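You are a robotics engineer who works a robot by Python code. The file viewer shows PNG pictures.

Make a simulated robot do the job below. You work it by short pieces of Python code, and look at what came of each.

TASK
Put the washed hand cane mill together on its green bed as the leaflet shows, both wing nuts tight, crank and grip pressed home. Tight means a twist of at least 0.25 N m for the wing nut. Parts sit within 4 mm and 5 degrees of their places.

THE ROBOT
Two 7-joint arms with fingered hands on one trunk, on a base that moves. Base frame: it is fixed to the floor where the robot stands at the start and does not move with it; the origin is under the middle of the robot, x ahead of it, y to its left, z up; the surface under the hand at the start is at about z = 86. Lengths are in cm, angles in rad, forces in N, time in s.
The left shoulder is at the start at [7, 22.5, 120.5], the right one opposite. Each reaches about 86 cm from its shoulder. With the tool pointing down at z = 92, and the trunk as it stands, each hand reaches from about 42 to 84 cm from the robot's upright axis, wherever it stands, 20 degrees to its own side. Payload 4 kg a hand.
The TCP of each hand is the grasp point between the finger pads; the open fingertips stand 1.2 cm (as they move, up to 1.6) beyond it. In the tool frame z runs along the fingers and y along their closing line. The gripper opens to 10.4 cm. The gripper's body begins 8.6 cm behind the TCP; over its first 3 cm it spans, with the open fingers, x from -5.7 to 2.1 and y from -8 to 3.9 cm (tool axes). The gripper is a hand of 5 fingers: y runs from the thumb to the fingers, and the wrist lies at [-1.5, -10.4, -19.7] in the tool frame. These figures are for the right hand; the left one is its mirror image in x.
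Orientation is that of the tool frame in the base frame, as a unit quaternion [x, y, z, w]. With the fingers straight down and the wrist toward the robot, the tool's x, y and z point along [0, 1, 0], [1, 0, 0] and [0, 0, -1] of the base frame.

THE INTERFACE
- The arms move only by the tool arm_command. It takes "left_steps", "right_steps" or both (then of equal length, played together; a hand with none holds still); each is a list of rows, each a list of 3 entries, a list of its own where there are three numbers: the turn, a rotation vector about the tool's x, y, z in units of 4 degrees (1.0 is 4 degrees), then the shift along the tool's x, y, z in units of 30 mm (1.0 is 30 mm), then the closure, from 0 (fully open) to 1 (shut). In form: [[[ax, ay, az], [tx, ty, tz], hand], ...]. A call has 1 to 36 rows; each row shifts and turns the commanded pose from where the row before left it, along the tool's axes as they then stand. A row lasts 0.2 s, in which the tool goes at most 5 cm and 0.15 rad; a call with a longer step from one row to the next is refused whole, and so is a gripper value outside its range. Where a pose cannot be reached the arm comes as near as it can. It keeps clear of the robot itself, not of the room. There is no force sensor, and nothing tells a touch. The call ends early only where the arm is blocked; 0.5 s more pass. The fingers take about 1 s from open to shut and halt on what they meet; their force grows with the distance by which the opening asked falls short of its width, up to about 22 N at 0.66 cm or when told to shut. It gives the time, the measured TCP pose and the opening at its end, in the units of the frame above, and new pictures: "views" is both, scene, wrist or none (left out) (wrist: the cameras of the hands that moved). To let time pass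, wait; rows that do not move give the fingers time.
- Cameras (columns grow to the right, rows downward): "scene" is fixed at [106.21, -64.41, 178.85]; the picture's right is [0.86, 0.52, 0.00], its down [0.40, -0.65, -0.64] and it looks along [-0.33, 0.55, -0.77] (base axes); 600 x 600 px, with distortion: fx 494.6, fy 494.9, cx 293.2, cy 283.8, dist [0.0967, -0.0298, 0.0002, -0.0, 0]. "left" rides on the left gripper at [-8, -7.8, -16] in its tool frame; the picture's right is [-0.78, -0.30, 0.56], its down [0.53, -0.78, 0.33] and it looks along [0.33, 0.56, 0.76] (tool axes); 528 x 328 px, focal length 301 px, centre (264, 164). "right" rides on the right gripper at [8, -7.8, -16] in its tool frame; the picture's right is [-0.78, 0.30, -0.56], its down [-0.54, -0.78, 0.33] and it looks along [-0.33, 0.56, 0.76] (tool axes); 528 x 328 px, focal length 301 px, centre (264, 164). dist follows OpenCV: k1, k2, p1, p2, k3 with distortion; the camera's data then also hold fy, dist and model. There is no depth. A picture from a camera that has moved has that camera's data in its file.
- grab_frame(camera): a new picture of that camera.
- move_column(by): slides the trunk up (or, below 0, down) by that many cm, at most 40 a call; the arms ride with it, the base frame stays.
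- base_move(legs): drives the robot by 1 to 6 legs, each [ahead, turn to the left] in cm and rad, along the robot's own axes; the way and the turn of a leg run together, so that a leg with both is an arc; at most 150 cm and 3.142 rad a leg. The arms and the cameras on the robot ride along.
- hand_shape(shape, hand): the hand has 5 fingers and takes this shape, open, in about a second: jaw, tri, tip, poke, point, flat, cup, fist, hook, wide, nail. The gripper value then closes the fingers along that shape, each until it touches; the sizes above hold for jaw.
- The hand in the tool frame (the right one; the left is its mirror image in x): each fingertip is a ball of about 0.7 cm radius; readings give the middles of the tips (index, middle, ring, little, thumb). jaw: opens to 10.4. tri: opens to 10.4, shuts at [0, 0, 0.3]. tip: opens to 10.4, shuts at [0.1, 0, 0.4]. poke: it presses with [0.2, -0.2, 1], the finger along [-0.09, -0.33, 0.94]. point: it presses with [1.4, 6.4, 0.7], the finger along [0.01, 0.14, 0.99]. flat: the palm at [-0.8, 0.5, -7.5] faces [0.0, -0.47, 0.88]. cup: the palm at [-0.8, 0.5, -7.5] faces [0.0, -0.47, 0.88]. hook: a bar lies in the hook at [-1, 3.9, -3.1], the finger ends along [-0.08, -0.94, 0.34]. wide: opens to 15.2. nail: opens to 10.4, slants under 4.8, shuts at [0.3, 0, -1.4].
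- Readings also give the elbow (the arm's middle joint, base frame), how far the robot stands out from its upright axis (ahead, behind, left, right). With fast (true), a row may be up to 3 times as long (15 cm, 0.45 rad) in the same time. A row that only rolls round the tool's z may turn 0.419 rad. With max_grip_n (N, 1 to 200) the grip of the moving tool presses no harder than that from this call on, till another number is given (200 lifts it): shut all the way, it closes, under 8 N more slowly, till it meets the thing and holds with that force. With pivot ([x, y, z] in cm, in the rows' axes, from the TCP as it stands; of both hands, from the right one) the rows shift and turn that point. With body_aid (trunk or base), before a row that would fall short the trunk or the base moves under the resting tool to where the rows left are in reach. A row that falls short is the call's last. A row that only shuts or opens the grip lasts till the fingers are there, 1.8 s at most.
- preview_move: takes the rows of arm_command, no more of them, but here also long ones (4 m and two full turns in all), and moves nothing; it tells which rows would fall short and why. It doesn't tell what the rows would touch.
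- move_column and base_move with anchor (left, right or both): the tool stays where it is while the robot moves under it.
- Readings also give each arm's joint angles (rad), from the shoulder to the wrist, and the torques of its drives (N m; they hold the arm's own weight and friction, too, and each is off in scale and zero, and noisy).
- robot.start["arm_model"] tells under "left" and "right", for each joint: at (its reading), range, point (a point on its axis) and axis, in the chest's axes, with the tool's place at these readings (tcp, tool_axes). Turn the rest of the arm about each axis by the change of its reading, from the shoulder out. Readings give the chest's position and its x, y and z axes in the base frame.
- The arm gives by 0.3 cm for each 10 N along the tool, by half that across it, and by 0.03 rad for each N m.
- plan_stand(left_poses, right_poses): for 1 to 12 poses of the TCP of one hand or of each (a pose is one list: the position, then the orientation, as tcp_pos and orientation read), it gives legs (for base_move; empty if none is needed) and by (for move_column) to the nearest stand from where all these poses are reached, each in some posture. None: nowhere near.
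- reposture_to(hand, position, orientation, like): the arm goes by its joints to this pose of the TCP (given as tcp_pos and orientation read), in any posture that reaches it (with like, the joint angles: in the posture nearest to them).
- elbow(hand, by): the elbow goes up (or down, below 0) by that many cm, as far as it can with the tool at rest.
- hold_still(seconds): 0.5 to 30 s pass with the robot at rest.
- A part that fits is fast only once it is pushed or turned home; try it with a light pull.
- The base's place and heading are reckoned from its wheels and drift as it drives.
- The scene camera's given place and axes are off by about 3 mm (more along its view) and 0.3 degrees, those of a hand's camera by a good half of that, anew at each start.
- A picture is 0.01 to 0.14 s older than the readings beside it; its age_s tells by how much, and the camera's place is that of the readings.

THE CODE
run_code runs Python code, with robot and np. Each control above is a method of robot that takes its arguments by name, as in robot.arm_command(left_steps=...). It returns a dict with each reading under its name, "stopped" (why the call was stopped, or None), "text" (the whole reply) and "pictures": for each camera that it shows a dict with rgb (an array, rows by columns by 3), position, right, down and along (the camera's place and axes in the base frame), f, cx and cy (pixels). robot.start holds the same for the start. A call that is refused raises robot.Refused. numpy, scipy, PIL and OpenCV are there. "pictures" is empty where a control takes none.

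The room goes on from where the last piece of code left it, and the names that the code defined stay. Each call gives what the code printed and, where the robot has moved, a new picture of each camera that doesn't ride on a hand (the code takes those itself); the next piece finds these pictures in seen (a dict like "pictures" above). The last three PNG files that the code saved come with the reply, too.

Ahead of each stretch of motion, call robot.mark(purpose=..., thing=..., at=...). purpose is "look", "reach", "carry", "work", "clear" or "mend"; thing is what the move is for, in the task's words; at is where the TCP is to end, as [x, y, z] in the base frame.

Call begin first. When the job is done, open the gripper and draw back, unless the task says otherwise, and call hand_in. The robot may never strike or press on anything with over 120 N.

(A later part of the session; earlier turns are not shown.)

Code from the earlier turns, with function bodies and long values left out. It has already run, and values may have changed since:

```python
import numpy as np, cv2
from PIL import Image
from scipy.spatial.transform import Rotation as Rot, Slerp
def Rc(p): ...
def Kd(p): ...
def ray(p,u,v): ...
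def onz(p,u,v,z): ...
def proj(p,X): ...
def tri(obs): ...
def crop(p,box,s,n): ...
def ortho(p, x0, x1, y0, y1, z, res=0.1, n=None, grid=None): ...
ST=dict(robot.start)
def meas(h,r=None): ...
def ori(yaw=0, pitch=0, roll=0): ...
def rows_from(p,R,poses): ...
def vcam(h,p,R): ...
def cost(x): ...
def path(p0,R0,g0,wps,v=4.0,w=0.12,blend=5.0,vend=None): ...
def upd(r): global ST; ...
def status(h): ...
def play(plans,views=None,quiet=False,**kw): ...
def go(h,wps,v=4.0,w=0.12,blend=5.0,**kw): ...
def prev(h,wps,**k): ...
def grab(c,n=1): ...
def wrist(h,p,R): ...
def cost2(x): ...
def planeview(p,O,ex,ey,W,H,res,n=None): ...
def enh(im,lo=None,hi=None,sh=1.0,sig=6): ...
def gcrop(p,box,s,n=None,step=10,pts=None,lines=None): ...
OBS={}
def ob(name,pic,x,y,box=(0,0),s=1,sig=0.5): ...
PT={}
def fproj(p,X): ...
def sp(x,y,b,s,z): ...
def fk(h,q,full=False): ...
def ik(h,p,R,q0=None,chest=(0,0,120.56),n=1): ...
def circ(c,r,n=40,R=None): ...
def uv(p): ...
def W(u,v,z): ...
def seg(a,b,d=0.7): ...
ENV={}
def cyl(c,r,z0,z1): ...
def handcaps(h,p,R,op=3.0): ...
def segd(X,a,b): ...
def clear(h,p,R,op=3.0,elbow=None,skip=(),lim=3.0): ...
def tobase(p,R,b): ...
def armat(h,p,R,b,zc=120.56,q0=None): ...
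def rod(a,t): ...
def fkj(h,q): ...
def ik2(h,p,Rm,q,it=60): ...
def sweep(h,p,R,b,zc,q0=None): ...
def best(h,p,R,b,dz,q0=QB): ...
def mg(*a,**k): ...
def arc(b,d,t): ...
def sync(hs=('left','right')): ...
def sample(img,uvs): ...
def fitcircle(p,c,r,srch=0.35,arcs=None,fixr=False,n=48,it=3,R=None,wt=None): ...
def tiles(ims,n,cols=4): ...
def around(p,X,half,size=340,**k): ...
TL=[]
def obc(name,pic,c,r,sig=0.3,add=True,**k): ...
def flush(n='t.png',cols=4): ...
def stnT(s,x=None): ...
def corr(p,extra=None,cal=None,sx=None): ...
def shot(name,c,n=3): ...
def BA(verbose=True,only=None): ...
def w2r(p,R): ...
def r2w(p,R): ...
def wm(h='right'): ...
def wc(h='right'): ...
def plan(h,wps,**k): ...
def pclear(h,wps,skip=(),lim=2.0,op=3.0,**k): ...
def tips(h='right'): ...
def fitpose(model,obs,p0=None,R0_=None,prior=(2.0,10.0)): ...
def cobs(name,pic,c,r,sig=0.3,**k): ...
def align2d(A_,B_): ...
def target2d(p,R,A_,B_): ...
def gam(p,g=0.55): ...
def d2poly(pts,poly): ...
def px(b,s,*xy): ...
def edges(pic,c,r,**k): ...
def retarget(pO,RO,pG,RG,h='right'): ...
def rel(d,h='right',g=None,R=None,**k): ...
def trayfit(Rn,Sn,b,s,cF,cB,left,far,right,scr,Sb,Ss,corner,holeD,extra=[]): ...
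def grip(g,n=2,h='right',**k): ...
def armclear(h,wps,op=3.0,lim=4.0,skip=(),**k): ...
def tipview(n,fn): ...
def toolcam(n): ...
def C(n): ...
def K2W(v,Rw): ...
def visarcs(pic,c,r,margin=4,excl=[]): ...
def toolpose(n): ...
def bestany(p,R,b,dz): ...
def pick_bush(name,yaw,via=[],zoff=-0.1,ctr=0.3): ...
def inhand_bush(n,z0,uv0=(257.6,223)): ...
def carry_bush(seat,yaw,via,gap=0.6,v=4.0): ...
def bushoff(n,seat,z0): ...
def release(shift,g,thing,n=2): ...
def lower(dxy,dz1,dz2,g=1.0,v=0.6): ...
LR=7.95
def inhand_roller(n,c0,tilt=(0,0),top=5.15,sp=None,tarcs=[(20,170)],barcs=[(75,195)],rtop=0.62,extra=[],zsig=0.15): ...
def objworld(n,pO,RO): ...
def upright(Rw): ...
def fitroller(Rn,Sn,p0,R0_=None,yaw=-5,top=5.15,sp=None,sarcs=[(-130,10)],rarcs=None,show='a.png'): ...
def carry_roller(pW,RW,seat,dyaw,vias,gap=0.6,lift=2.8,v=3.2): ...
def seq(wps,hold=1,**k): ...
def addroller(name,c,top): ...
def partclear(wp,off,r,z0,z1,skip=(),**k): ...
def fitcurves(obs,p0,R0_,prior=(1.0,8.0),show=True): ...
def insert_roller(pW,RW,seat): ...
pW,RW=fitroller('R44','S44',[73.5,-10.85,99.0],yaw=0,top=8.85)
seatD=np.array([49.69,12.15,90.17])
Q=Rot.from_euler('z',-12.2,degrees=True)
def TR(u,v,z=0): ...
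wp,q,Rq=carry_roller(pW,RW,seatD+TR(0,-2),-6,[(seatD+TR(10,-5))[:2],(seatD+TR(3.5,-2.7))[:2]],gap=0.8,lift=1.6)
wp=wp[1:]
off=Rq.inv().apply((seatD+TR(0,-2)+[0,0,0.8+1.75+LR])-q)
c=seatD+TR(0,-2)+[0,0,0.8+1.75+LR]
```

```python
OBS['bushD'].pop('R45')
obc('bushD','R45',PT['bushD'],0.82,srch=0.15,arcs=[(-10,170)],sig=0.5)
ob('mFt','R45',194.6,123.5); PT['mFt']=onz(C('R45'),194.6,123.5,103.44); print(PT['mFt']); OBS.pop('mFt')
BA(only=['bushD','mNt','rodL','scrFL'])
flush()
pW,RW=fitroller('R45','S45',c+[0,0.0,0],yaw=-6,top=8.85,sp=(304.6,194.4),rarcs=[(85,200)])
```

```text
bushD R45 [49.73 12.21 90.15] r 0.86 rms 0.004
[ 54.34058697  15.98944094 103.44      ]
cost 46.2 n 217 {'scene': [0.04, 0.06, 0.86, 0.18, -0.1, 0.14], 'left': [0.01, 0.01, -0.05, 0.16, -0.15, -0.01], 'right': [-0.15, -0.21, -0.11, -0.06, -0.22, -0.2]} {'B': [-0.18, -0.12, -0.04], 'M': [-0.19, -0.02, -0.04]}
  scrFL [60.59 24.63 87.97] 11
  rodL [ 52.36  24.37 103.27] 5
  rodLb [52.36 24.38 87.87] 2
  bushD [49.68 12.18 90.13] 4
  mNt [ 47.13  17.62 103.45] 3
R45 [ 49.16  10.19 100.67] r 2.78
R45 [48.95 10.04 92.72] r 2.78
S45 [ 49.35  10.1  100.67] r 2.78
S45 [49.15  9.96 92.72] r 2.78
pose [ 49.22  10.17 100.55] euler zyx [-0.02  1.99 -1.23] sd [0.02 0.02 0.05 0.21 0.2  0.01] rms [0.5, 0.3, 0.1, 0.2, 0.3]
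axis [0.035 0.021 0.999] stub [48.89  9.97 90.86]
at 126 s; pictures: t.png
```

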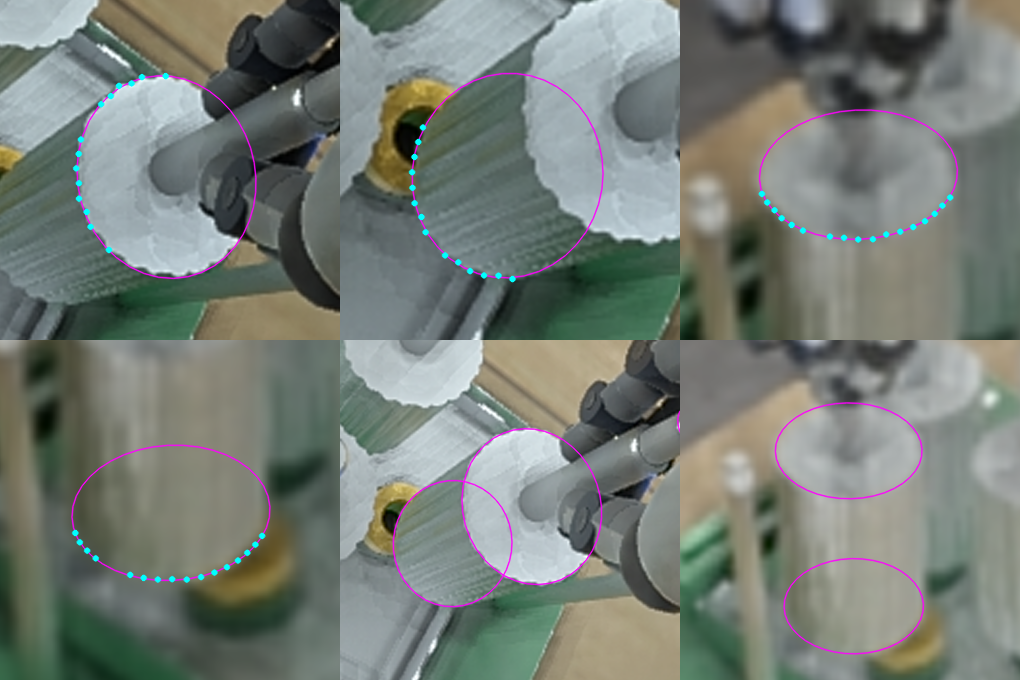

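```python
seatD=np.array([49.68,12.17,90.15])
top=seatD+[0,0,0.5+1.75+LR]
q,Rq=retarget(pW,RW,top,upright(RW))
print(prev('right',[(q,Rq,1.0),(q-[0,0,2.4],Rq,1.0)]))
go('right',[(q,Rq,1.0)],v=0.7,w=0.02); print(ST['right_fingertips'])
shot('R46','right'); shot('S46','scene')
obc('scrFL','R46',PT['scrFL'],0.5,srch=0.15)
obc('crank_hub','R46',PT['crank_hub'],1.5,srch=0.25)
obc('mNt','R46',PT['mNt'],0.58,srch=0.15)
obc('rodL','R46',PT['rodL'],0.42,srch=0.15)
flush()
Image.fromarray(gcrop(gam(C('R46'),0.7),(130,170,330,295),6,lines=[circ(top,2.78),circ(top-[0,0,LR],2.78),circ(top+[0,0,8.85],0.4)])).save('a.png')
```

```text
4 every row is in reach
True
t=127.0 right tcp [ 49.61  12.05 104.64] err [-0.08  0.01  0.03] rot err [-0.  -0.   0.1] w 0.06
[[1.12, 0.11, 0.1], [-0.94, 0.56, 0.36], [-2.49, -0.49, -6.51], [-3.75, -0.55, -6.99], [0.05, -0.04, 0.03]]
scrFL R46 [60.66 24.55 87.97] r 0.50 rms 0.012
crank_hub R46 [84.23  7.95 87.83] r 1.48 rms 0.014
mNt R46 [ 47.18  17.5  103.45] r 0.62 rms 0.016
rodL R46 [ 52.43  24.3  103.27] r 0.41 rms 0.014
at 127 s; pictures: scene, t.png, a.png
```

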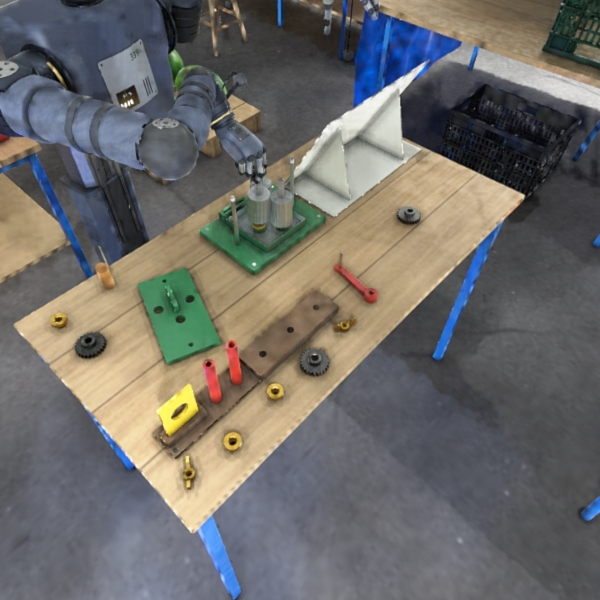

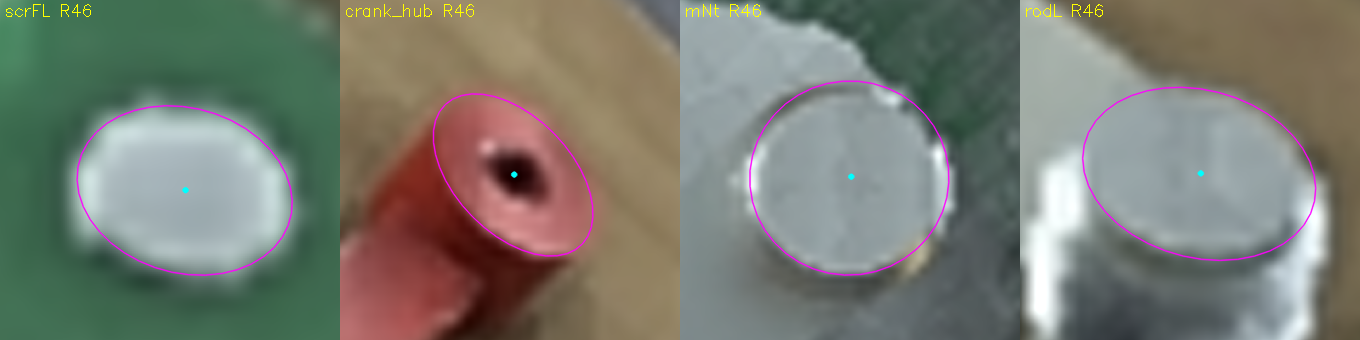

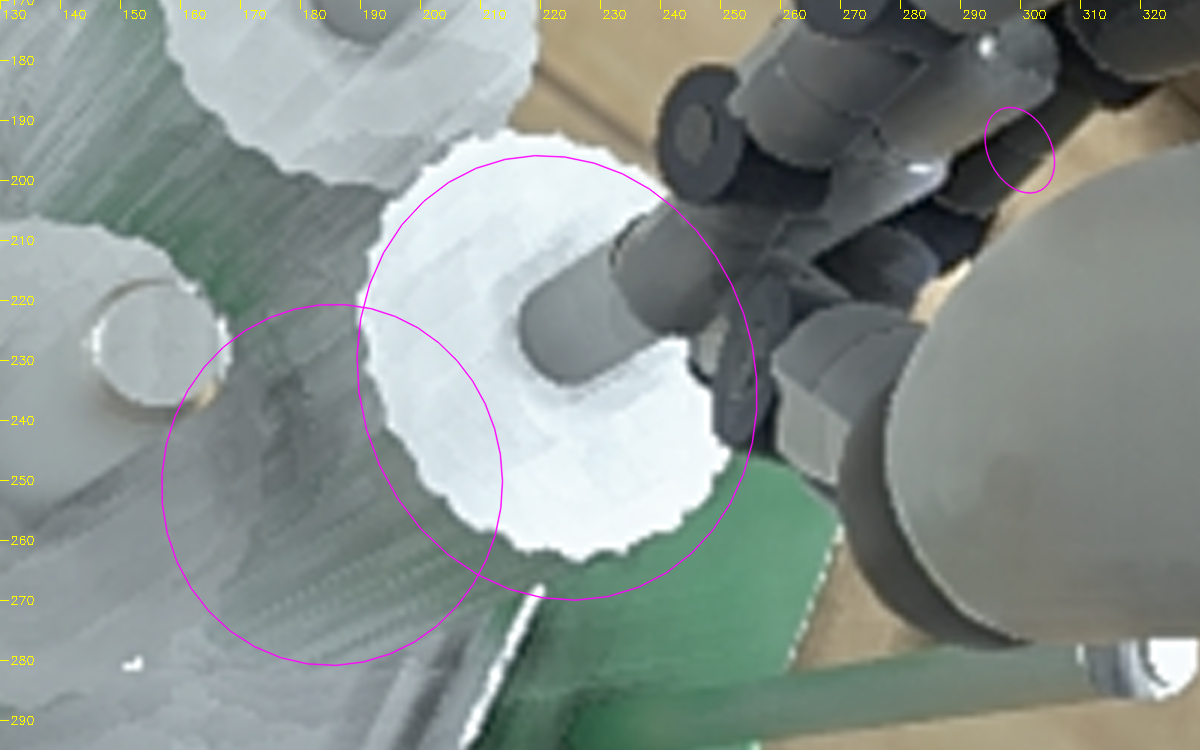

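```python
BA(only=['mNt','rodL'])
Image.fromarray(gcrop(gam(C('R46'),0.7),(130,150,330,295),6)).save('a.png')
Image.fromarray(around(gam(C('S46'),0.7),top-[0,0,3],10,size=800,lines=[circ(top,2.78),circ(top-[0,0,LR],2.78)])).save('b.png')
shot('R47','right'); shot('S47','scene')
Image.fromarray(gcrop(gam(C('R47'),0.7),(130,150,330,295),6)).save('c.png')
print(ST['clock'],ST['right_joint torques'])
```

```text
cost 47.9 n 225 {'scene': [0.04, 0.05, 0.89, 0.18, -0.1, 0.14], 'left': [0.01, 0.01, -0.04, 0.17, -0.16, -0.01], 'right': [-0.15, -0.21, -0.11, -0.06, -0.21, -0.2]} {'B': [-0.18, -0.13, -0.04], 'M': [-0.19, -0.01, -0.04]}
  rodL [ 52.36  24.37 103.26] 6
  rodLb [52.36 24.38 87.87] 2
  mNt [ 47.11  17.61 103.47] 4
127.0 [12.73, 0.09, 6.75, -0.32, -0.97, -0.43, 0.16]
at 127 s; pictures: a.png, b.png, c.png
```

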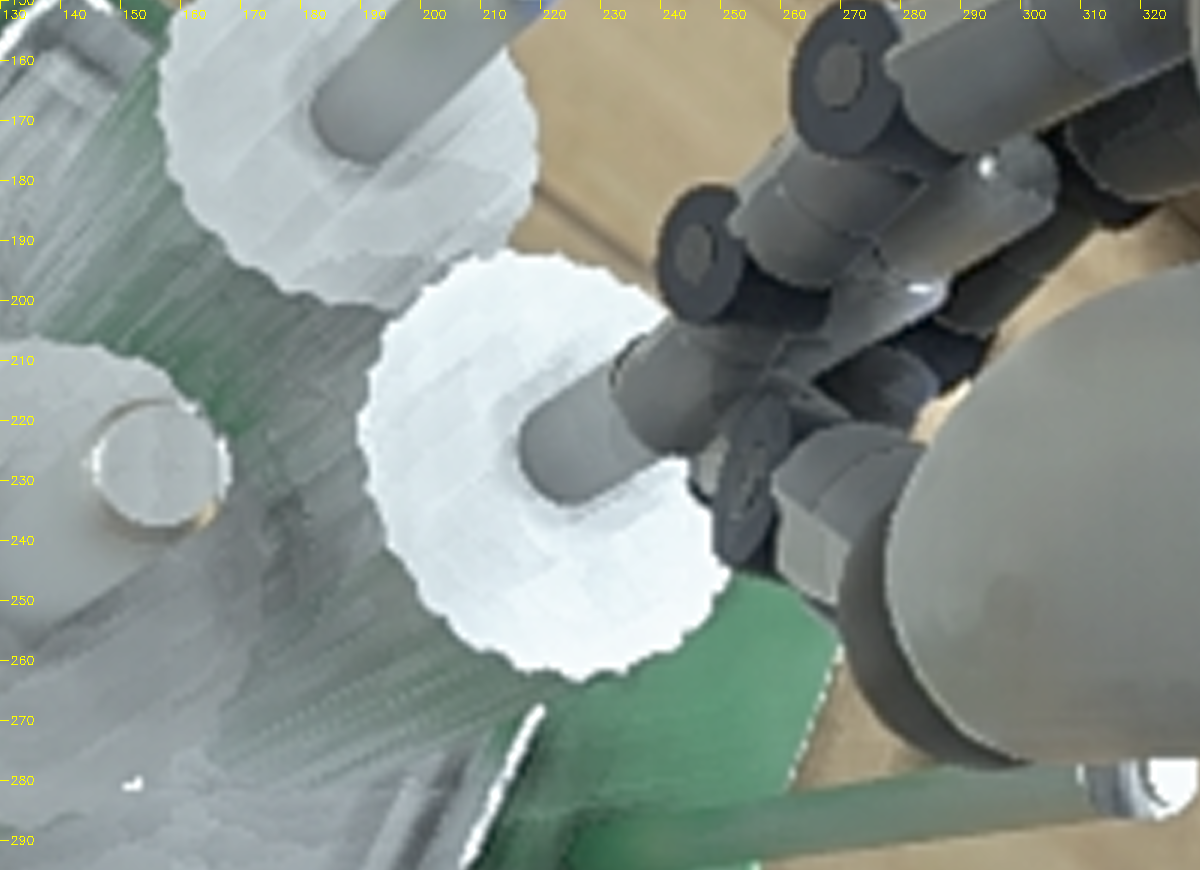

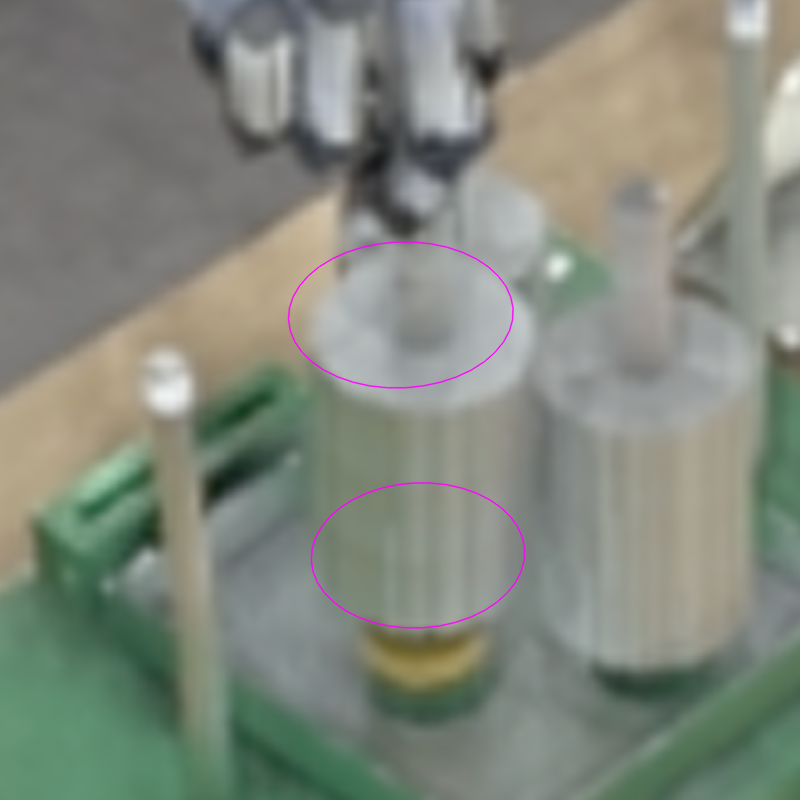

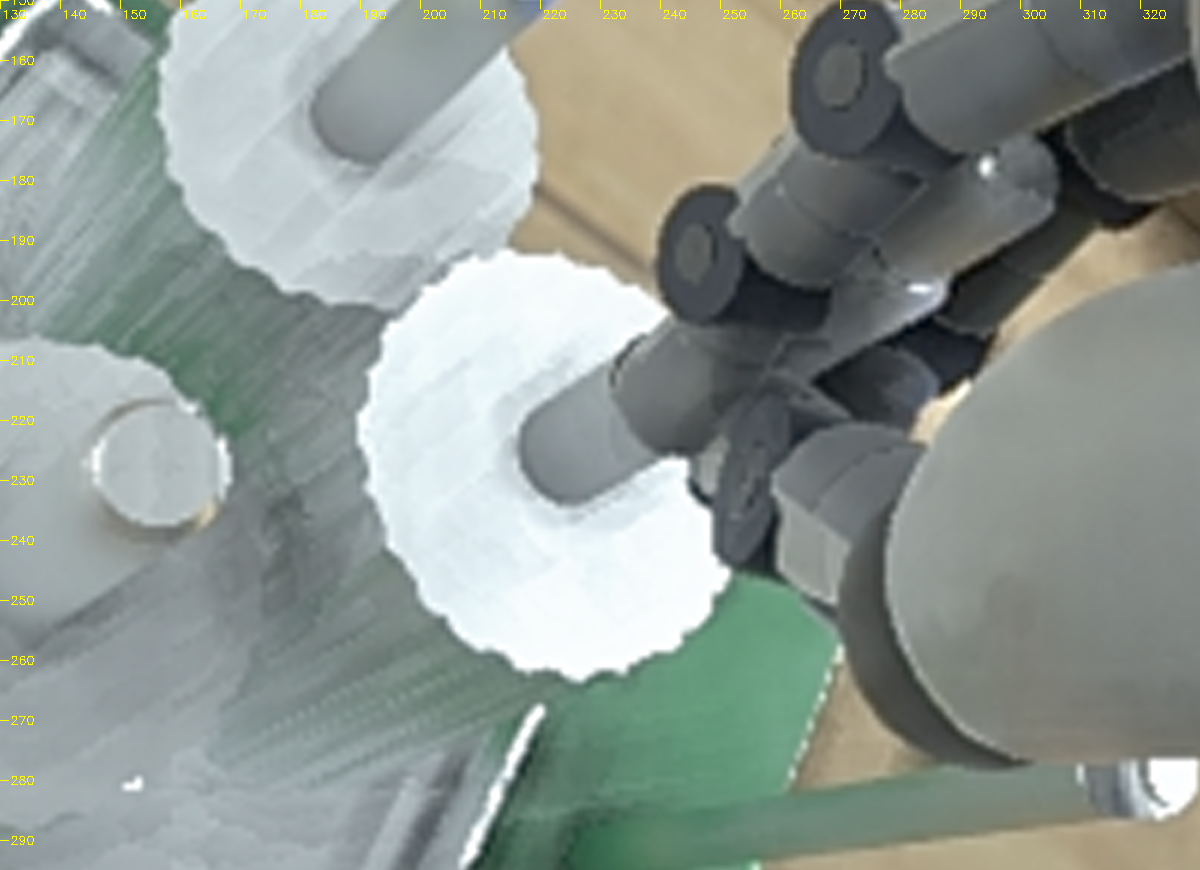

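```python
pR=C('R47')
for z in [99.6,99.8,100.0,100.2]:
    c0=onz(pR,222.5,227.5,z); c1,r1,rms,E=fitcircle(pR,c0,2.78,srch=0.3,arcs=[(20,260)]); 
    c2,r2,rms2,E=fitcircle(C('S47'),c1,2.78,srch=0.35,arcs=[(-140,20)],fixr=True)
    print(z,c1.round(2),round(r1,2),c2.round(2))
Image.fromarray(gcrop(gam(C('R47'),0.6),(270,160,320,210),14)).save('a.png')
```

```text
99.6 [50.42 12.01 99.6 ] 2.82 [50.25 12.47 99.6 ]
99.8 [50.34 12.09 99.8 ] 2.79 [50.35 12.32 99.8 ]
100.0 [ 50.25  12.17 100.  ] 2.77 [ 50.46  12.16 100.  ]
100.2 [ 50.17  12.25 100.2 ] 2.74 [ 50.54  12.01 100.2 ]
at 127 s; pictures: a.png
```

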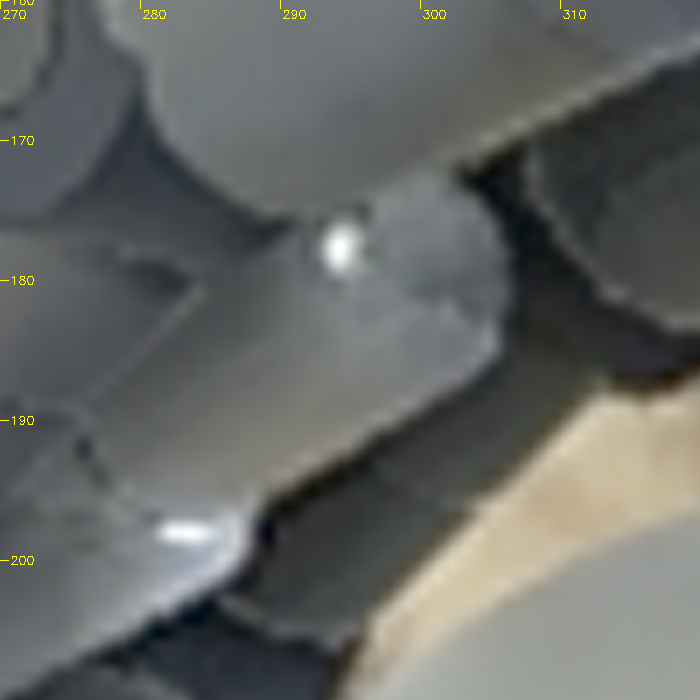

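```python
R0_=Rot.from_euler('y',4,degrees=True)
p0=np.array([50.33,12.17,99.88])
b0=p0+R0_.apply([0,0,-LR])
o=[(circ([0,0,0],2.78),'R47',edges('R47',p0,2.78,srch=0.2,arcs=[(20,250)],fixr=True),1.0),
   (circ([0,0,0],2.78),'S47',edges('S47',p0,2.78,srch=0.2,arcs=[(-140,10)],fixr=True),1.0),
   (circ([0,0,-LR],2.78),'S47',edges('S47',b0,2.78,srch=0.3,arcs=[(-110,-20)],fixr=True),1.2),
   (np.array([0,0,8.85]),'R47',[(301.2,179.3)],1.0)]
pW,RW=fitcurves(o,p0,R0_,prior=(1,[8,8,0.01]))
print('axis',RW.apply([0,0,1]).round(3),'stub',(pW+RW.apply([0,0,-LR-1.75])).round(2))
L=[circ(pW,2.78,R=RW),circ(pW+RW.apply([0,0,-LR]),2.78,R=RW),circ(pW+RW.apply([0,0,8.85]),0.4,R=RW),circ(pW+RW.apply([0,0,0]),0.68,R=RW)]
flush()
Image.fromarray(gcrop(gam(C('R47'),0.7),(130,150,330,295),6,lines=L)).save('a.png')
Image.fromarray(around(gam(C('S47'),0.7),top-[0,0,3],10,size=800,lines=L)).save('b.png')
pk,Rk=toolpose('R47'); print(pk,wm()[0],wc()[0])
Rt=wm()[1]
for nm,t in zip(['idx','mid','thumb'],np.array(ST['right_fingertips'])[[0,1,4]]):
    X=pk+Rt.apply(t); a=RW.apply([0,0,1]); d=X-pW; d-=a*(d@a); print(nm,X.round(2),d.round(2),np.linalg.norm(d).round(2))
```

```text
R47 [50.3  12.11 99.88] r 2.78
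S47 [50.39 12.25 99.88] r 2.78
S47 [49.55 12.34 91.95] r 2.78
pose [50.2  12.2  99.99] euler zyx [0.12 4.75 1.51] sd [0.03 0.03 0.05 0.51 0.57 0.01] rms [0.4, 0.2, 0.2, 0.1]
axis [ 0.083 -0.026  0.996] stub [49.4  12.45 90.33]
[ 49.32560373  11.94032308 104.93986749] [ 49.42188571  12.01018921 104.64      ] [ 49.49730205  11.99740874 104.61445   ]
idx [ 49.55  13.04 104.87] [-1.04  0.97  0.11] 1.43
mid [ 49.8   10.96 104.58] [-0.78 -1.12  0.03] 1.37
thumb [ 49.29  11.99 104.91] [-1.31 -0.08  0.11] 1.31
at 127 s; pictures: t.png, a.png, b.png
```

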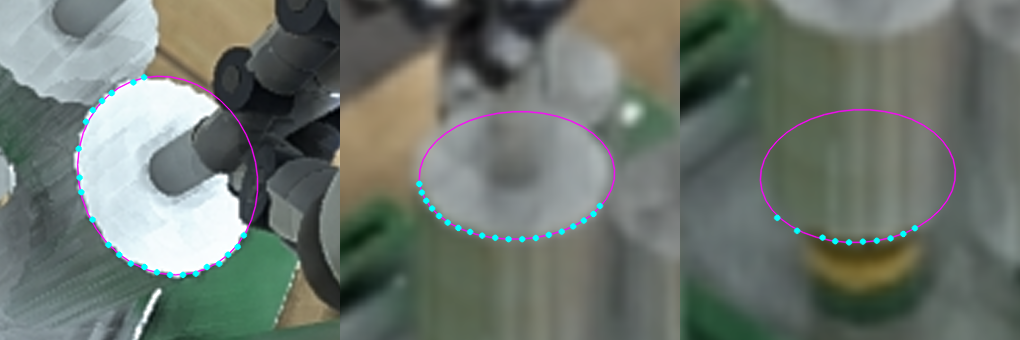

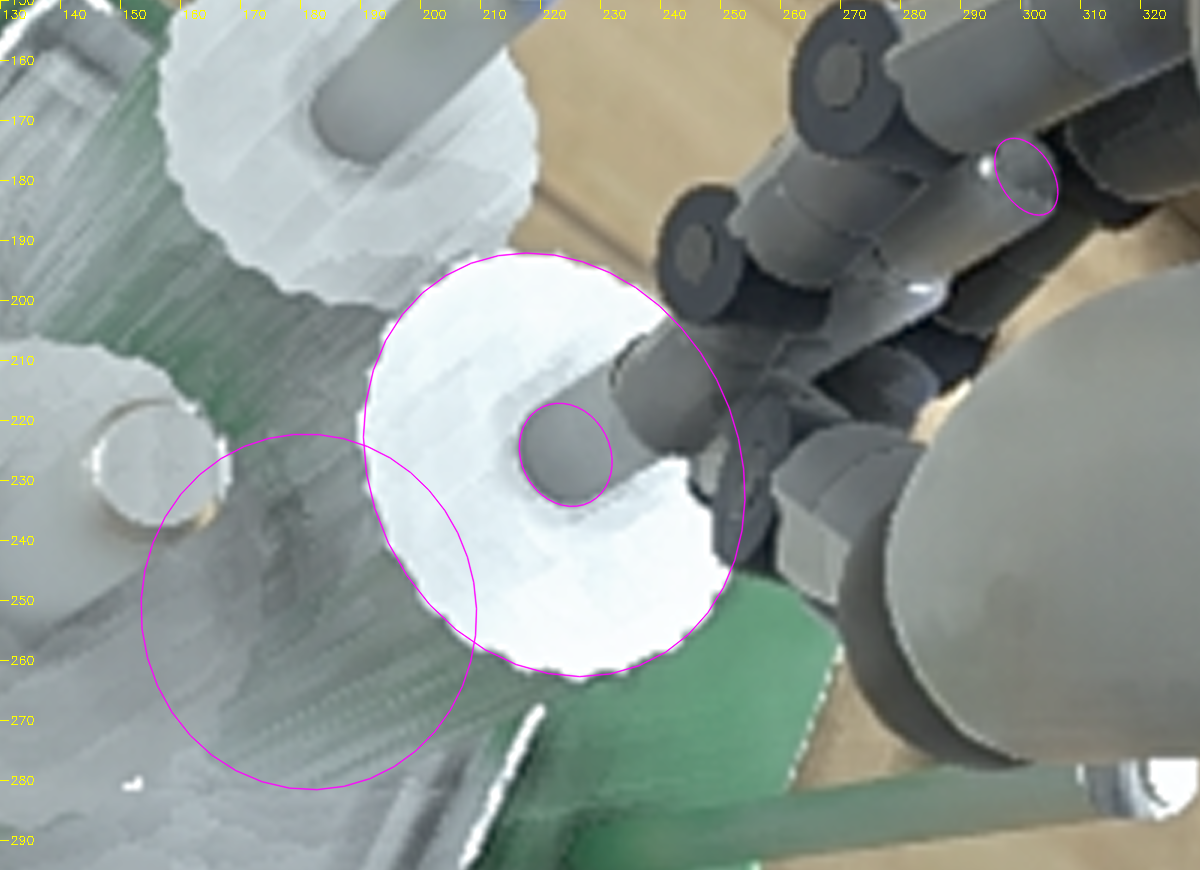

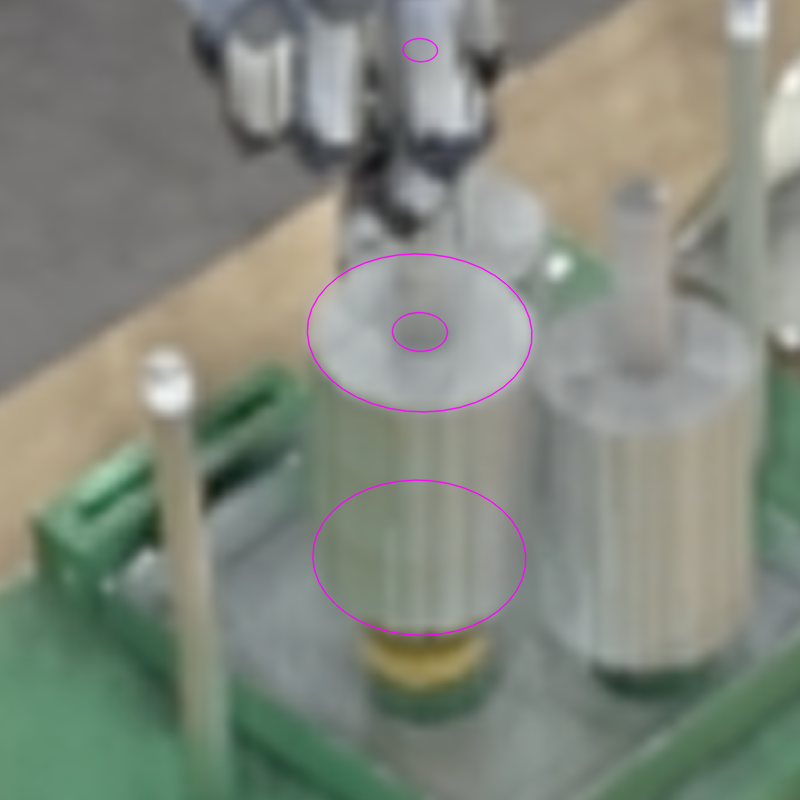

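```python
robot.mark(purpose='mend',thing='drive roller',at=[48.4,12.2,104.9])
top=seatD+[0,0,0.45+1.75+LR]
q,Rq=retarget(pW,RW,top,upright(RW)); print(q,wc()[0])
wp=[(q,Rq,1.0)]
armclear('right',wp,op=2)
if prev('right',wp+[(q-[0,0,2.4],Rq,1.0)]):
    go('right',wp,v=0.4,w=0.025); print(ST['right_fingertips'],ST['right_joint torques'])
    shot('R48','right'); shot('S48','scene')
    obc('scrFL','R48',PT['scrFL'],0.5,srch=0.15)
    obc('crank_hub','R48',PT['crank_hub'],1.5,srch=0.25)
    obc('mNt','R48',PT['mNt'],0.58,srch=0.15)
    obc('rodL','R48',PT['rodL'],0.42,srch=0.15)
    flush()
    L=[circ(top,2.78),circ(top-[0,0,LR],2.78),circ(top+[0,0,8.85],0.4)]
    Image.fromarray(gcrop(gam(C('R48'),0.7),(130,150,330,295),6,lines=L)).save('a.png')
    Image.fromarray(around(gam(C('S48'),0.7),top-[0,0,3],10,size=800,lines=L)).save('b.png')
```

```text
[ 48.59613071  12.08828027 104.8556337 ] [ 49.49730205  11.99740874 104.61445   ]
clearance {'mF': (3.4, 'fing', [49.0, 12.0, 105.0])} | joint margin 0.12 end q [ 1.61 -0.09 -1.8   2.14  0.91 -1.89  2.31] elbow [ 53. -13. 130.]
4 every row is in reach
t=128.9 right tcp [ 48.71  11.99 104.83] err [-0.07 -0.14 -0.03] rot err [-0.3  0.2 -0. ] w 0.01
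[[1.04, 0.41, 0.18], [-0.83, 0.56, 0.25], [-2.49, -0.49, -6.51], [-3.75, -0.55, -6.99], [-0.04, 0.07, 0.01]] [14.13, 0.14, 7.87, 0.71, -1.38, -0.88, 0.03]
scrFL R48 [60.57 24.61 87.97] r 0.50 rms 0.008
crank_hub R48 [83.96  8.07 87.83] r 1.51 rms 0.007
mNt R48 [ 47.13  17.62 103.47] r 0.58 rms 0.009
rodL R48 [ 52.39  24.38 103.26] r 0.42 rms 0.012
at 129 s; pictures: scene, t.png, a.png, b.png
```

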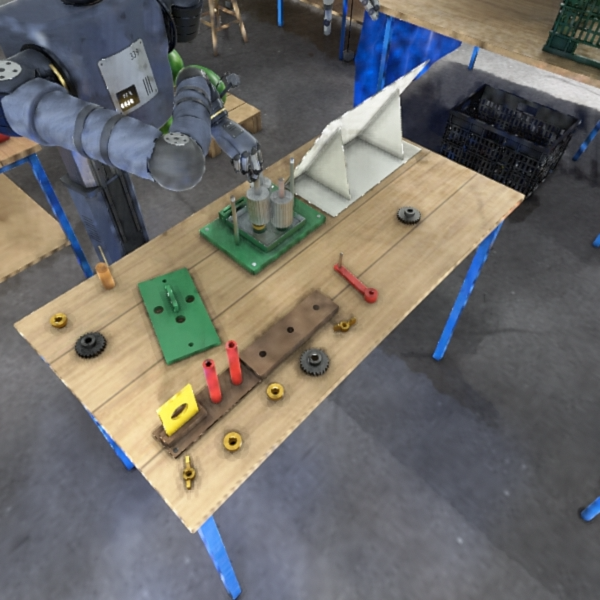

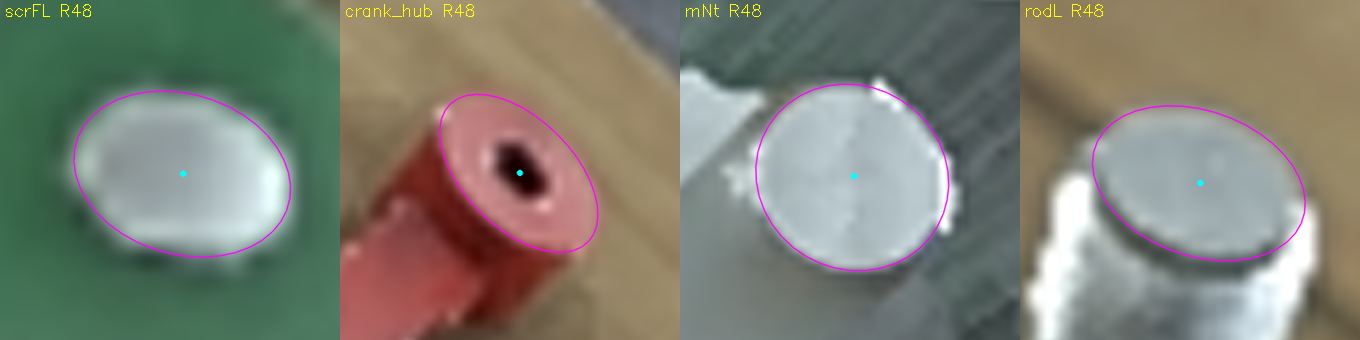

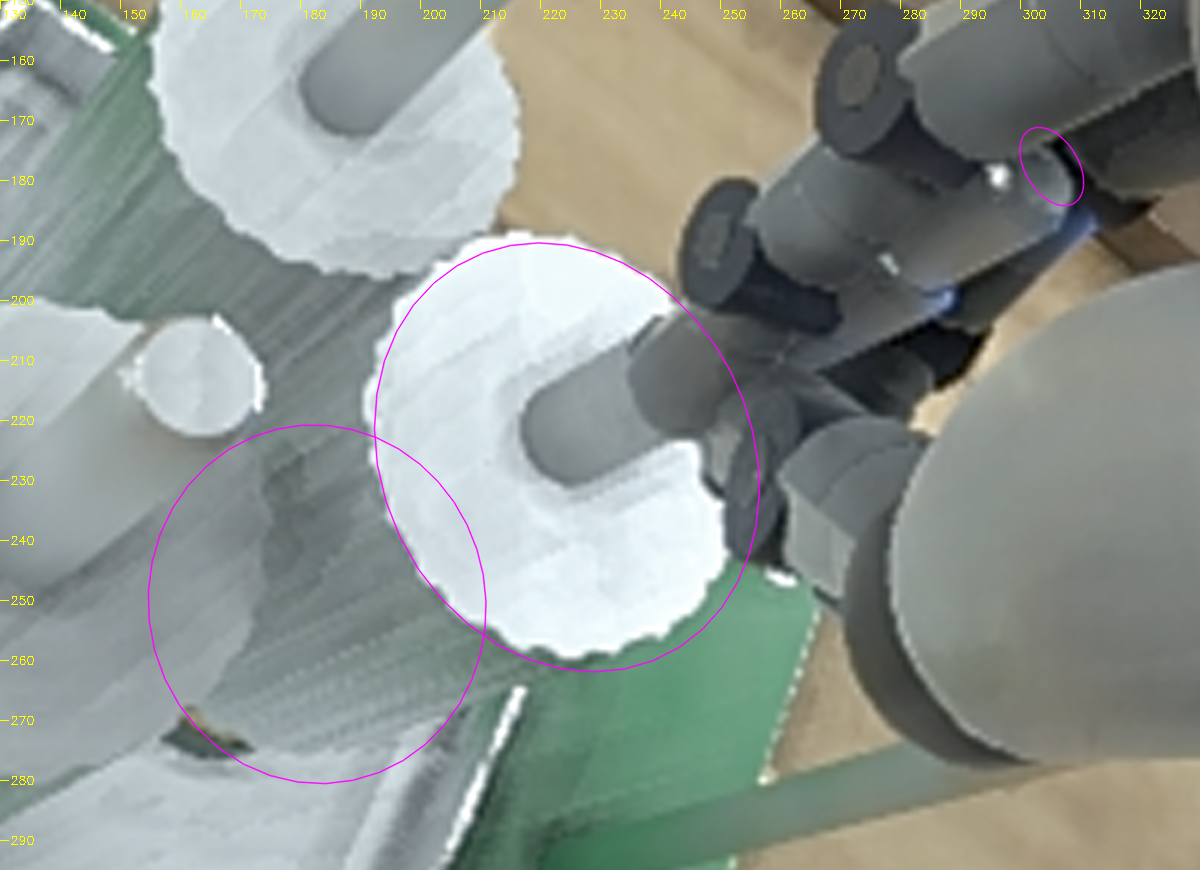

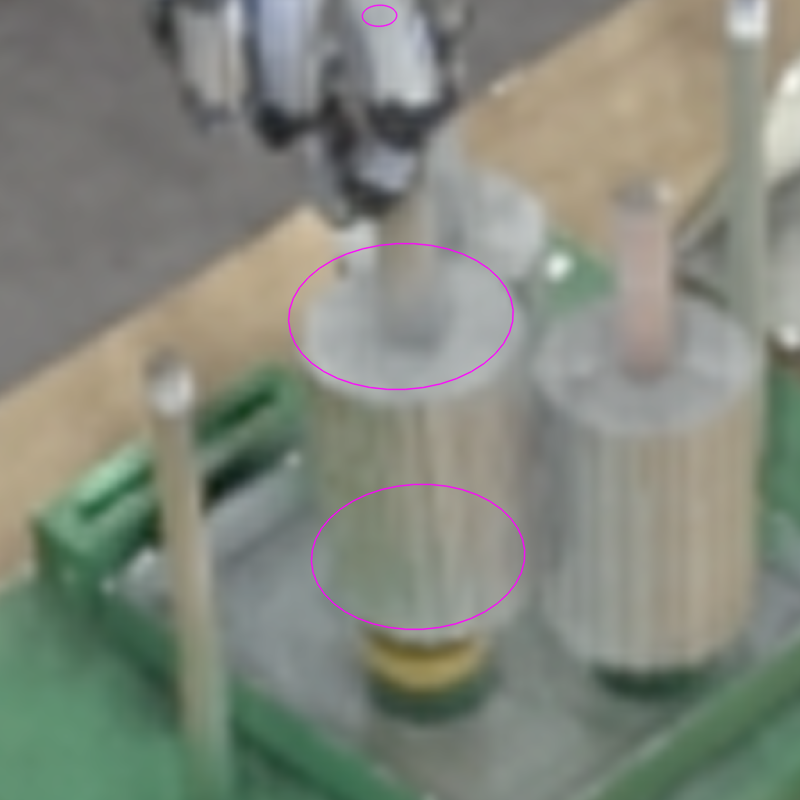

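```python
BA(only=['mNt'])
Image.fromarray(gcrop(gam(C('R48'),0.6),(270,160,320,210),14)).save('a.png')
pR=C('R48')
for z in [99.8,100.0,100.2,100.4]:
    c0=onz(pR,221.5,224,z); c1,r1,rms,E=fitcircle(pR,c0,2.78,srch=0.3,arcs=[(20,250)]); 
    c2,r2,rms2,E=fitcircle(C('S48'),c1,2.78,srch=0.35,arcs=[(-140,20)],fixr=True)
    print(z,c1.round(2),round(r1,2),c2.round(2))
R0_=Rot.identity()
p0=np.array([49.92,12.2,100.1]); b0=np.array([49.95,12.2,100.1-LR])
o=[(circ([0,0,0],2.78),'R48',edges('R48',p0,2.78,srch=0.2,arcs=[(20,250)],fixr=True),1.0),
   (circ([0,0,0],2.78),'S48',edges('S48',p0,2.78,srch=0.2,arcs=[(-140,10)],fixr=True),1.0),
   (circ([0,0,-LR],2.78),'S48',edges('S48',b0,2.78,srch=0.3,arcs=[(-110,-20)],fixr=True),1.2),
   (circ([0,0,-LR],2.78),'R48',edges('R48',b0,2.78,srch=0.3,arcs=[(150,195)],fixr=True,wt='sqrt'),1.0),
   (np.array([0,0,8.85]),'R48',[(304.0,179.8)],1.0)]
pW,RW=fitcurves(o,p0,R0_,prior=(1,[8,8,0.01]))
print('axis',RW.apply([0,0,1]).round(3),'stub',(pW+RW.apply([0,0,-LR-1.75])).round(2))
L=[circ(pW,2.78,R=RW),circ(pW+RW.apply([0,0,-LR]),2.78,R=RW),circ(pW+RW.apply([0,0,8.85]),0.4,R=RW),circ(pW+RW.apply([0,0,0]),0.68,R=RW)]
flush()
Image.fromarray(gcrop(gam(C('R48'),0.7),(130,150,330,295),6,lines=L)).save('b.png')
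```

```text
cost 48.5 n 233 {'scene': [0.04, 0.05, 0.88, 0.18, -0.1, 0.14], 'left': [0.0, 0.0, -0.05, 0.17, -0.16, -0.0], 'right': [-0.14, -0.2, -0.12, -0.07, -0.2, -0.2]} {'B': [-0.18, -0.13, -0.03], 'M': [-0.2, -0.02, -0.04]}
  mNt [ 47.11  17.61 103.48] 5
99.8 [50.03 12.12 99.8 ] 2.79 [49.82 12.28 99.8 ]
100.0 [ 49.93  12.21 100.  ] 2.76 [ 49.93  12.13 100.  ]
100.2 [ 49.82  12.3  100.2 ] 2.73 [ 50.05  11.97 100.2 ]
100.4 [ 49.72  12.39 100.4 ] 2.7 [ 50.13  12.11 100.4 ]
R48 [ 49.92  12.25 100.1 ] r 2.78
S48 [ 49.97  12.07 100.1 ] r 2.78
S48 [50.15 12.22 92.15] r 2.78
R48 [50.03 12.97 92.15] r 2.78
pose [49.94 12.23 99.97] euler zyx [-0.01 -0.64  2.06] sd [0.03 0.03 0.05 0.45 0.3  0.01] rms [0.4, 0.2, 0.3, 1.5, 0.6]
axis [-0.011 -0.036  0.999] stub [50.05 12.58 90.28]
at 129 s; pictures: a.png, t.png, b.png
```

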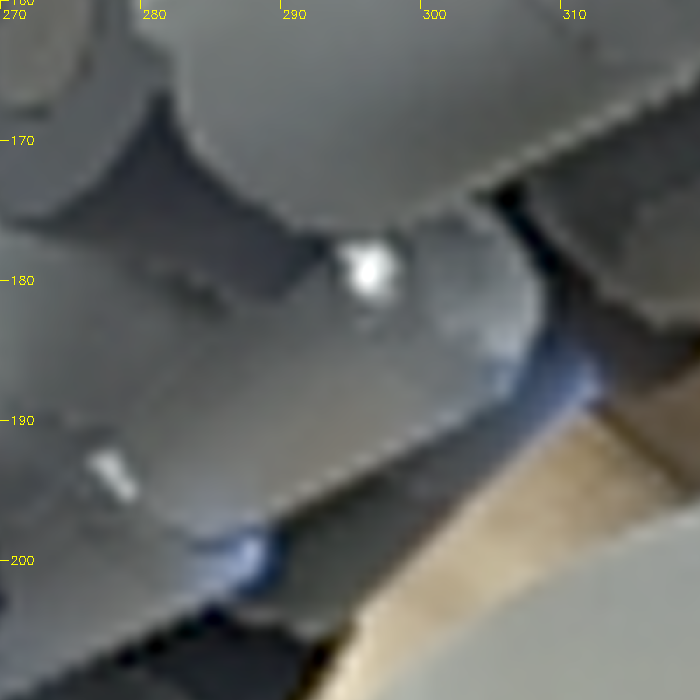

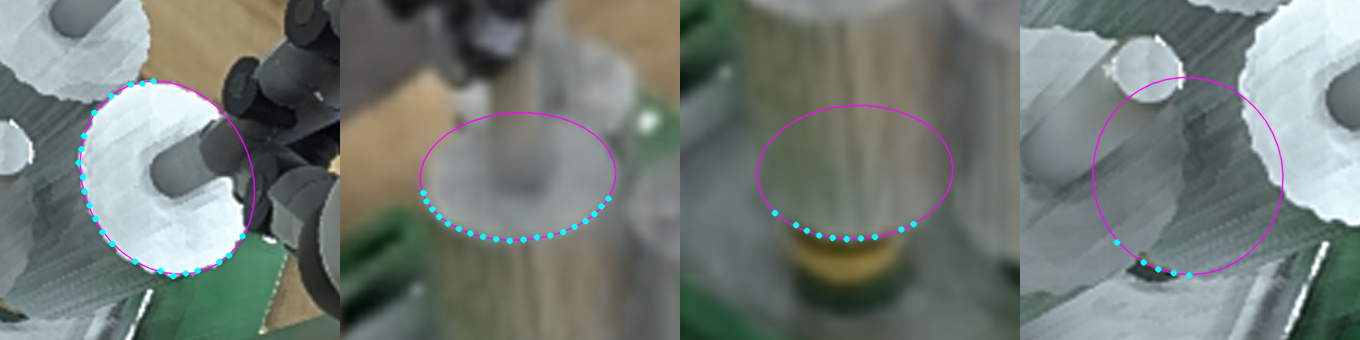

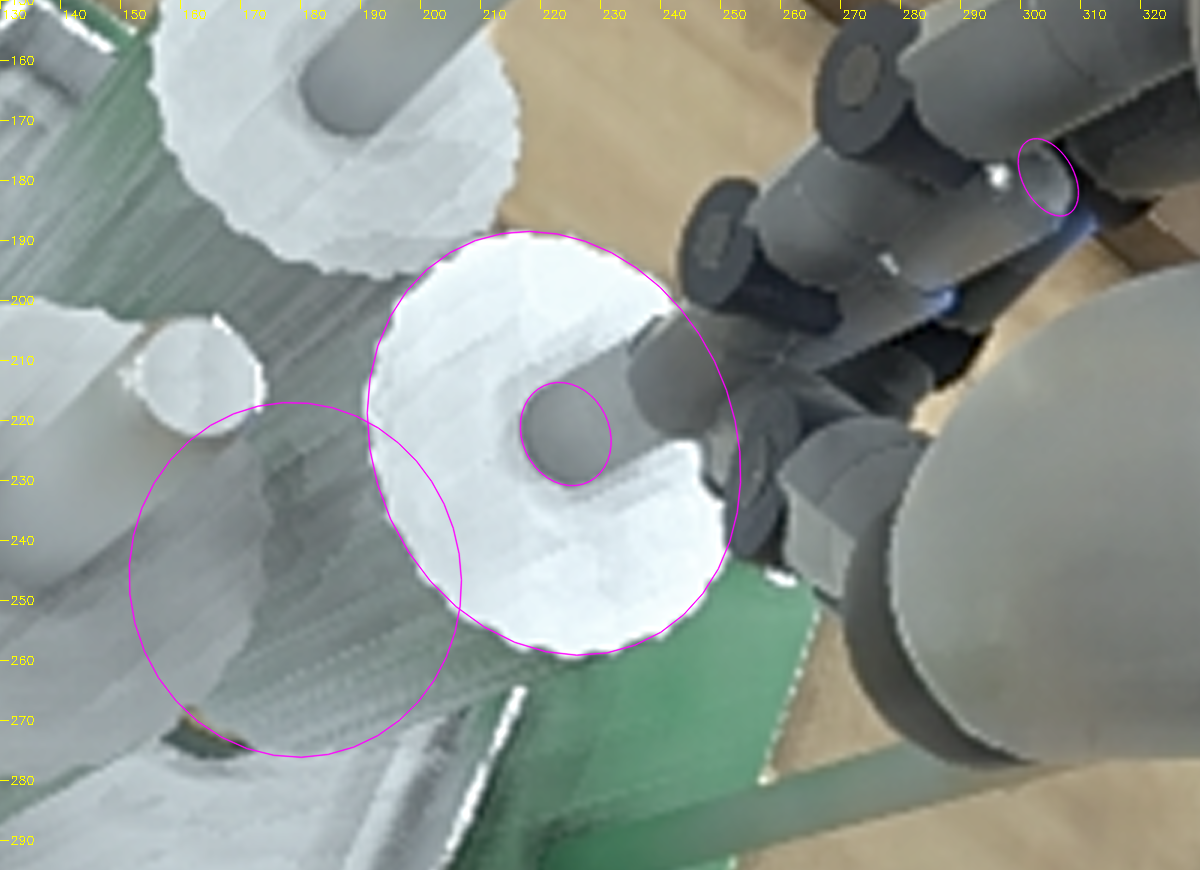

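```python
def enh(p,box,s,n=None,lines=None,clip=3.0,**k):
    q=dict(p); x0,y0,x1,y1=[int(b) for b in box]; im=p['rgb'].astype(float); sub=im[max(y0,0):y1,max(x0,0):x1]
    lo,hi=np.percentile(sub,[1,99]) if clip is None else np.percentile(sub,[clip,100-clip*5])
    q['rgb']=np.clip((im-lo)/(hi-lo)*255,0,255).astype(np.uint8); return gcrop(q,box,s,n,lines=lines,**k)
enh(C('R48'),(150,245,225,290),14,'a.png');
Image.fromarray(around(gam(C('S48'),0.9),seatD+[0,0,3],5,size=800)).save('b.png')
pW2,RW2=fitcurves([o[i] for i in (0,1,2,4)],p0,R0_,prior=(1,[8,8,0.01]))
print('axis',RW2.apply([0,0,1]).round(3),'stub',(pW2+RW2.apply([0,0,-LR-1.75])).round(2))
```

```text
pose [ 49.95  12.21 100.  ] euler zyx [-0.01 -1.26  1.32] sd [0.03 0.03 0.05 0.53 0.56 0.01] rms [0.4, 0.1, 0.1, 0.2]
axis [-0.022 -0.023  0.999] stub [50.16 12.43 90.31]
at 129 s; pictures: a.png, b.png
```

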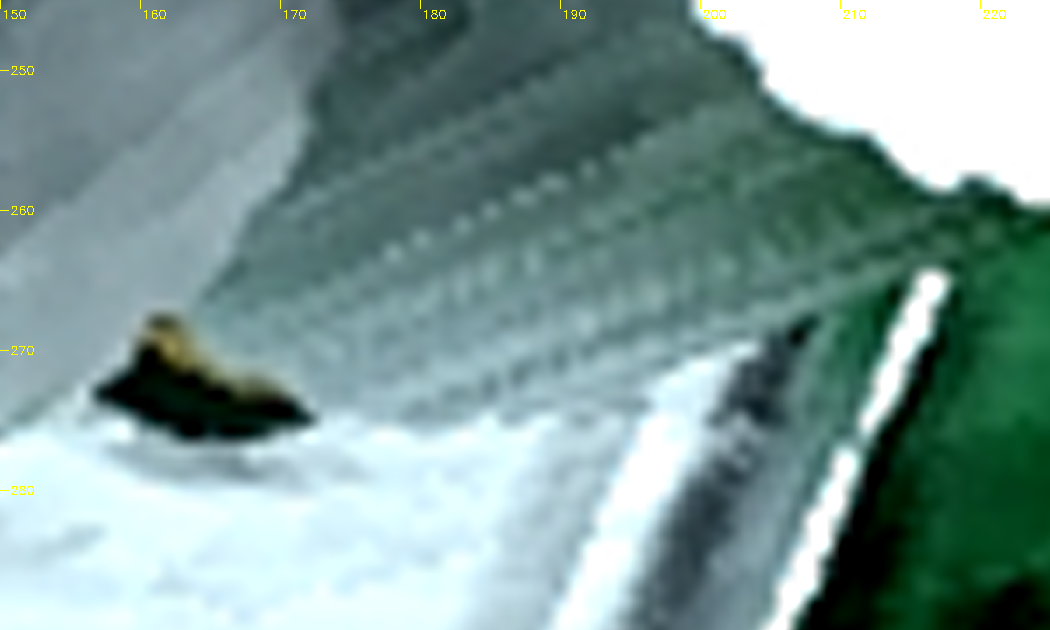

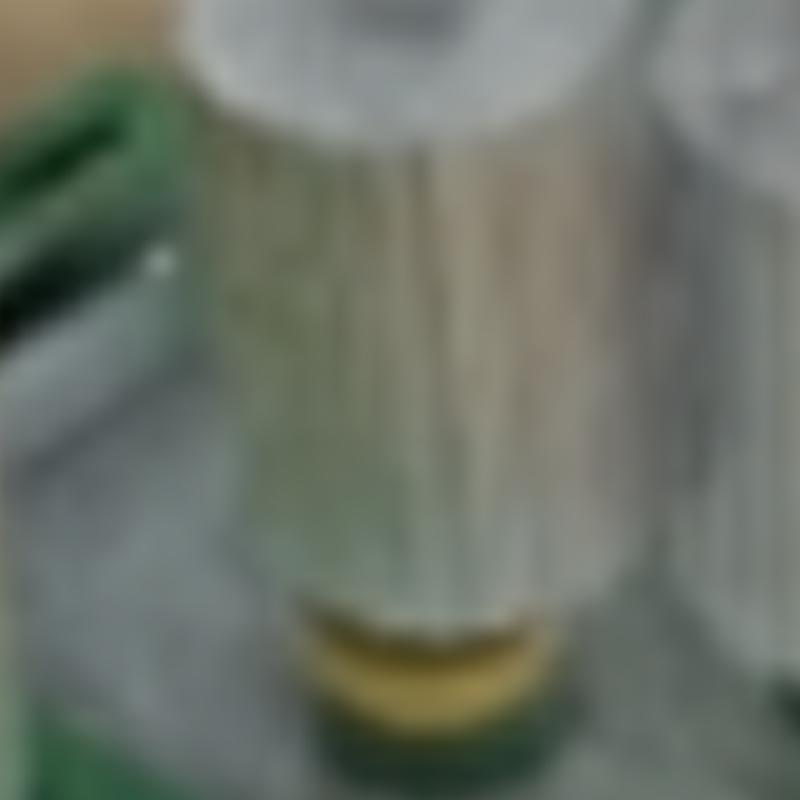

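```python
o[3]=(circ([0,0,-LR],2.74),'R48',[(163.2,267.8),(166,271),(169.5,272.5),(173,274.8),(180,275.8),(186,275.3)],0.8)
pW,RW=fitcurves(o,p0,R0_,prior=(1,[8,8,0.01]))
print('axis',RW.apply([0,0,1]).round(3),'stub',(pW+RW.apply([0,0,-LR-1.75])).round(2))
top=np.r_[seatD[:2],pW[2]+0.15]
q,Rq=retarget(pW,RW,top,upright(RW)); print(q,wc()[0])
go('right',[(q,Rq,1.0)],v=0.3,w=0.02); print(ST['right_fingertips'],ST['right_joint torques'])
def reg(n,lst=(('scrFL',0.5,0.15),('crank_hub',1.5,0.25),('mNt',0.58,0.15),('rodL',0.42,0.15)),show=True):
    for nm,r_,s_ in lst: obc(nm,n,PT[nm],r_,srch=s_)
    if show: flush('r.png',cols=5)
    else: TL.clear()
    BA(only=['zz'])
shot('R49','right'); shot('S49','scene'); reg('R49')
L=[circ(top,2.78),circ(top-[0,0,LR],2.74),circ(top+[0,0,8.85],0.4)]
Image.fromarray(gcrop(gam(C('R49'),0.7),(130,150,330,295),6,lines=L)).save('a.png')
enh(C('R49'),(150,245,225,290),14,'b.png');
```

```text
pose [ 49.94  12.21 100.  ] euler zyx [-0.01 -0.92  1.3 ] sd [0.03 0.03 0.05 0.4  0.23 0.01] rms [0.4, 0.1, 0.1, 0.4, 0.5]
axis [-0.016 -0.023  1.   ] stub [50.1  12.43 90.3 ]
[ 48.41184641  12.16072591 105.02817461] [ 48.59408388  12.08766509 104.8556337 ]
t=129.8 right tcp [ 48.74  12.16 104.9 ] err [ 0.14 -0.04 -0.13] rot err [-0.1 -0.2  0.1] w 0.01
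[[1.04, 0.41, 0.18], [-0.83, 0.56, 0.25], [-2.49, -0.49, -6.51], [-3.75, -0.55, -6.99], [-0.04, 0.07, 0.01]] [14.33, -0.87, 7.51, 0.18, -1.32, -1.0, 0.02]
scrFL R49 [60.55 24.65 87.98] r 0.50 rms 0.008
crank_hub R49 [83.98  8.11 87.83] r 1.51 rms 0.014
mNt R49 [ 47.06  17.68 103.48] r 0.57 rms 0.008
rodL R49 [ 52.25  24.39 103.28] r 0.45 rms 0.008
cost 50.9 n 241 {'scene': [0.04, 0.06, 0.88, 0.18, -0.1, 0.14], 'left': [0.01, 0.01, -0.04, 0.17, -0.16, -0.0], 'right': [-0.15, -0.21, -0.1, -0.06, -0.21, -0.2]} {'B': [-0.18, -0.13, -0.03], 'M': [-0.2, -0.02, -0.04]}
at 130 s; pictures: scene, r.png, a.png, b.png
```

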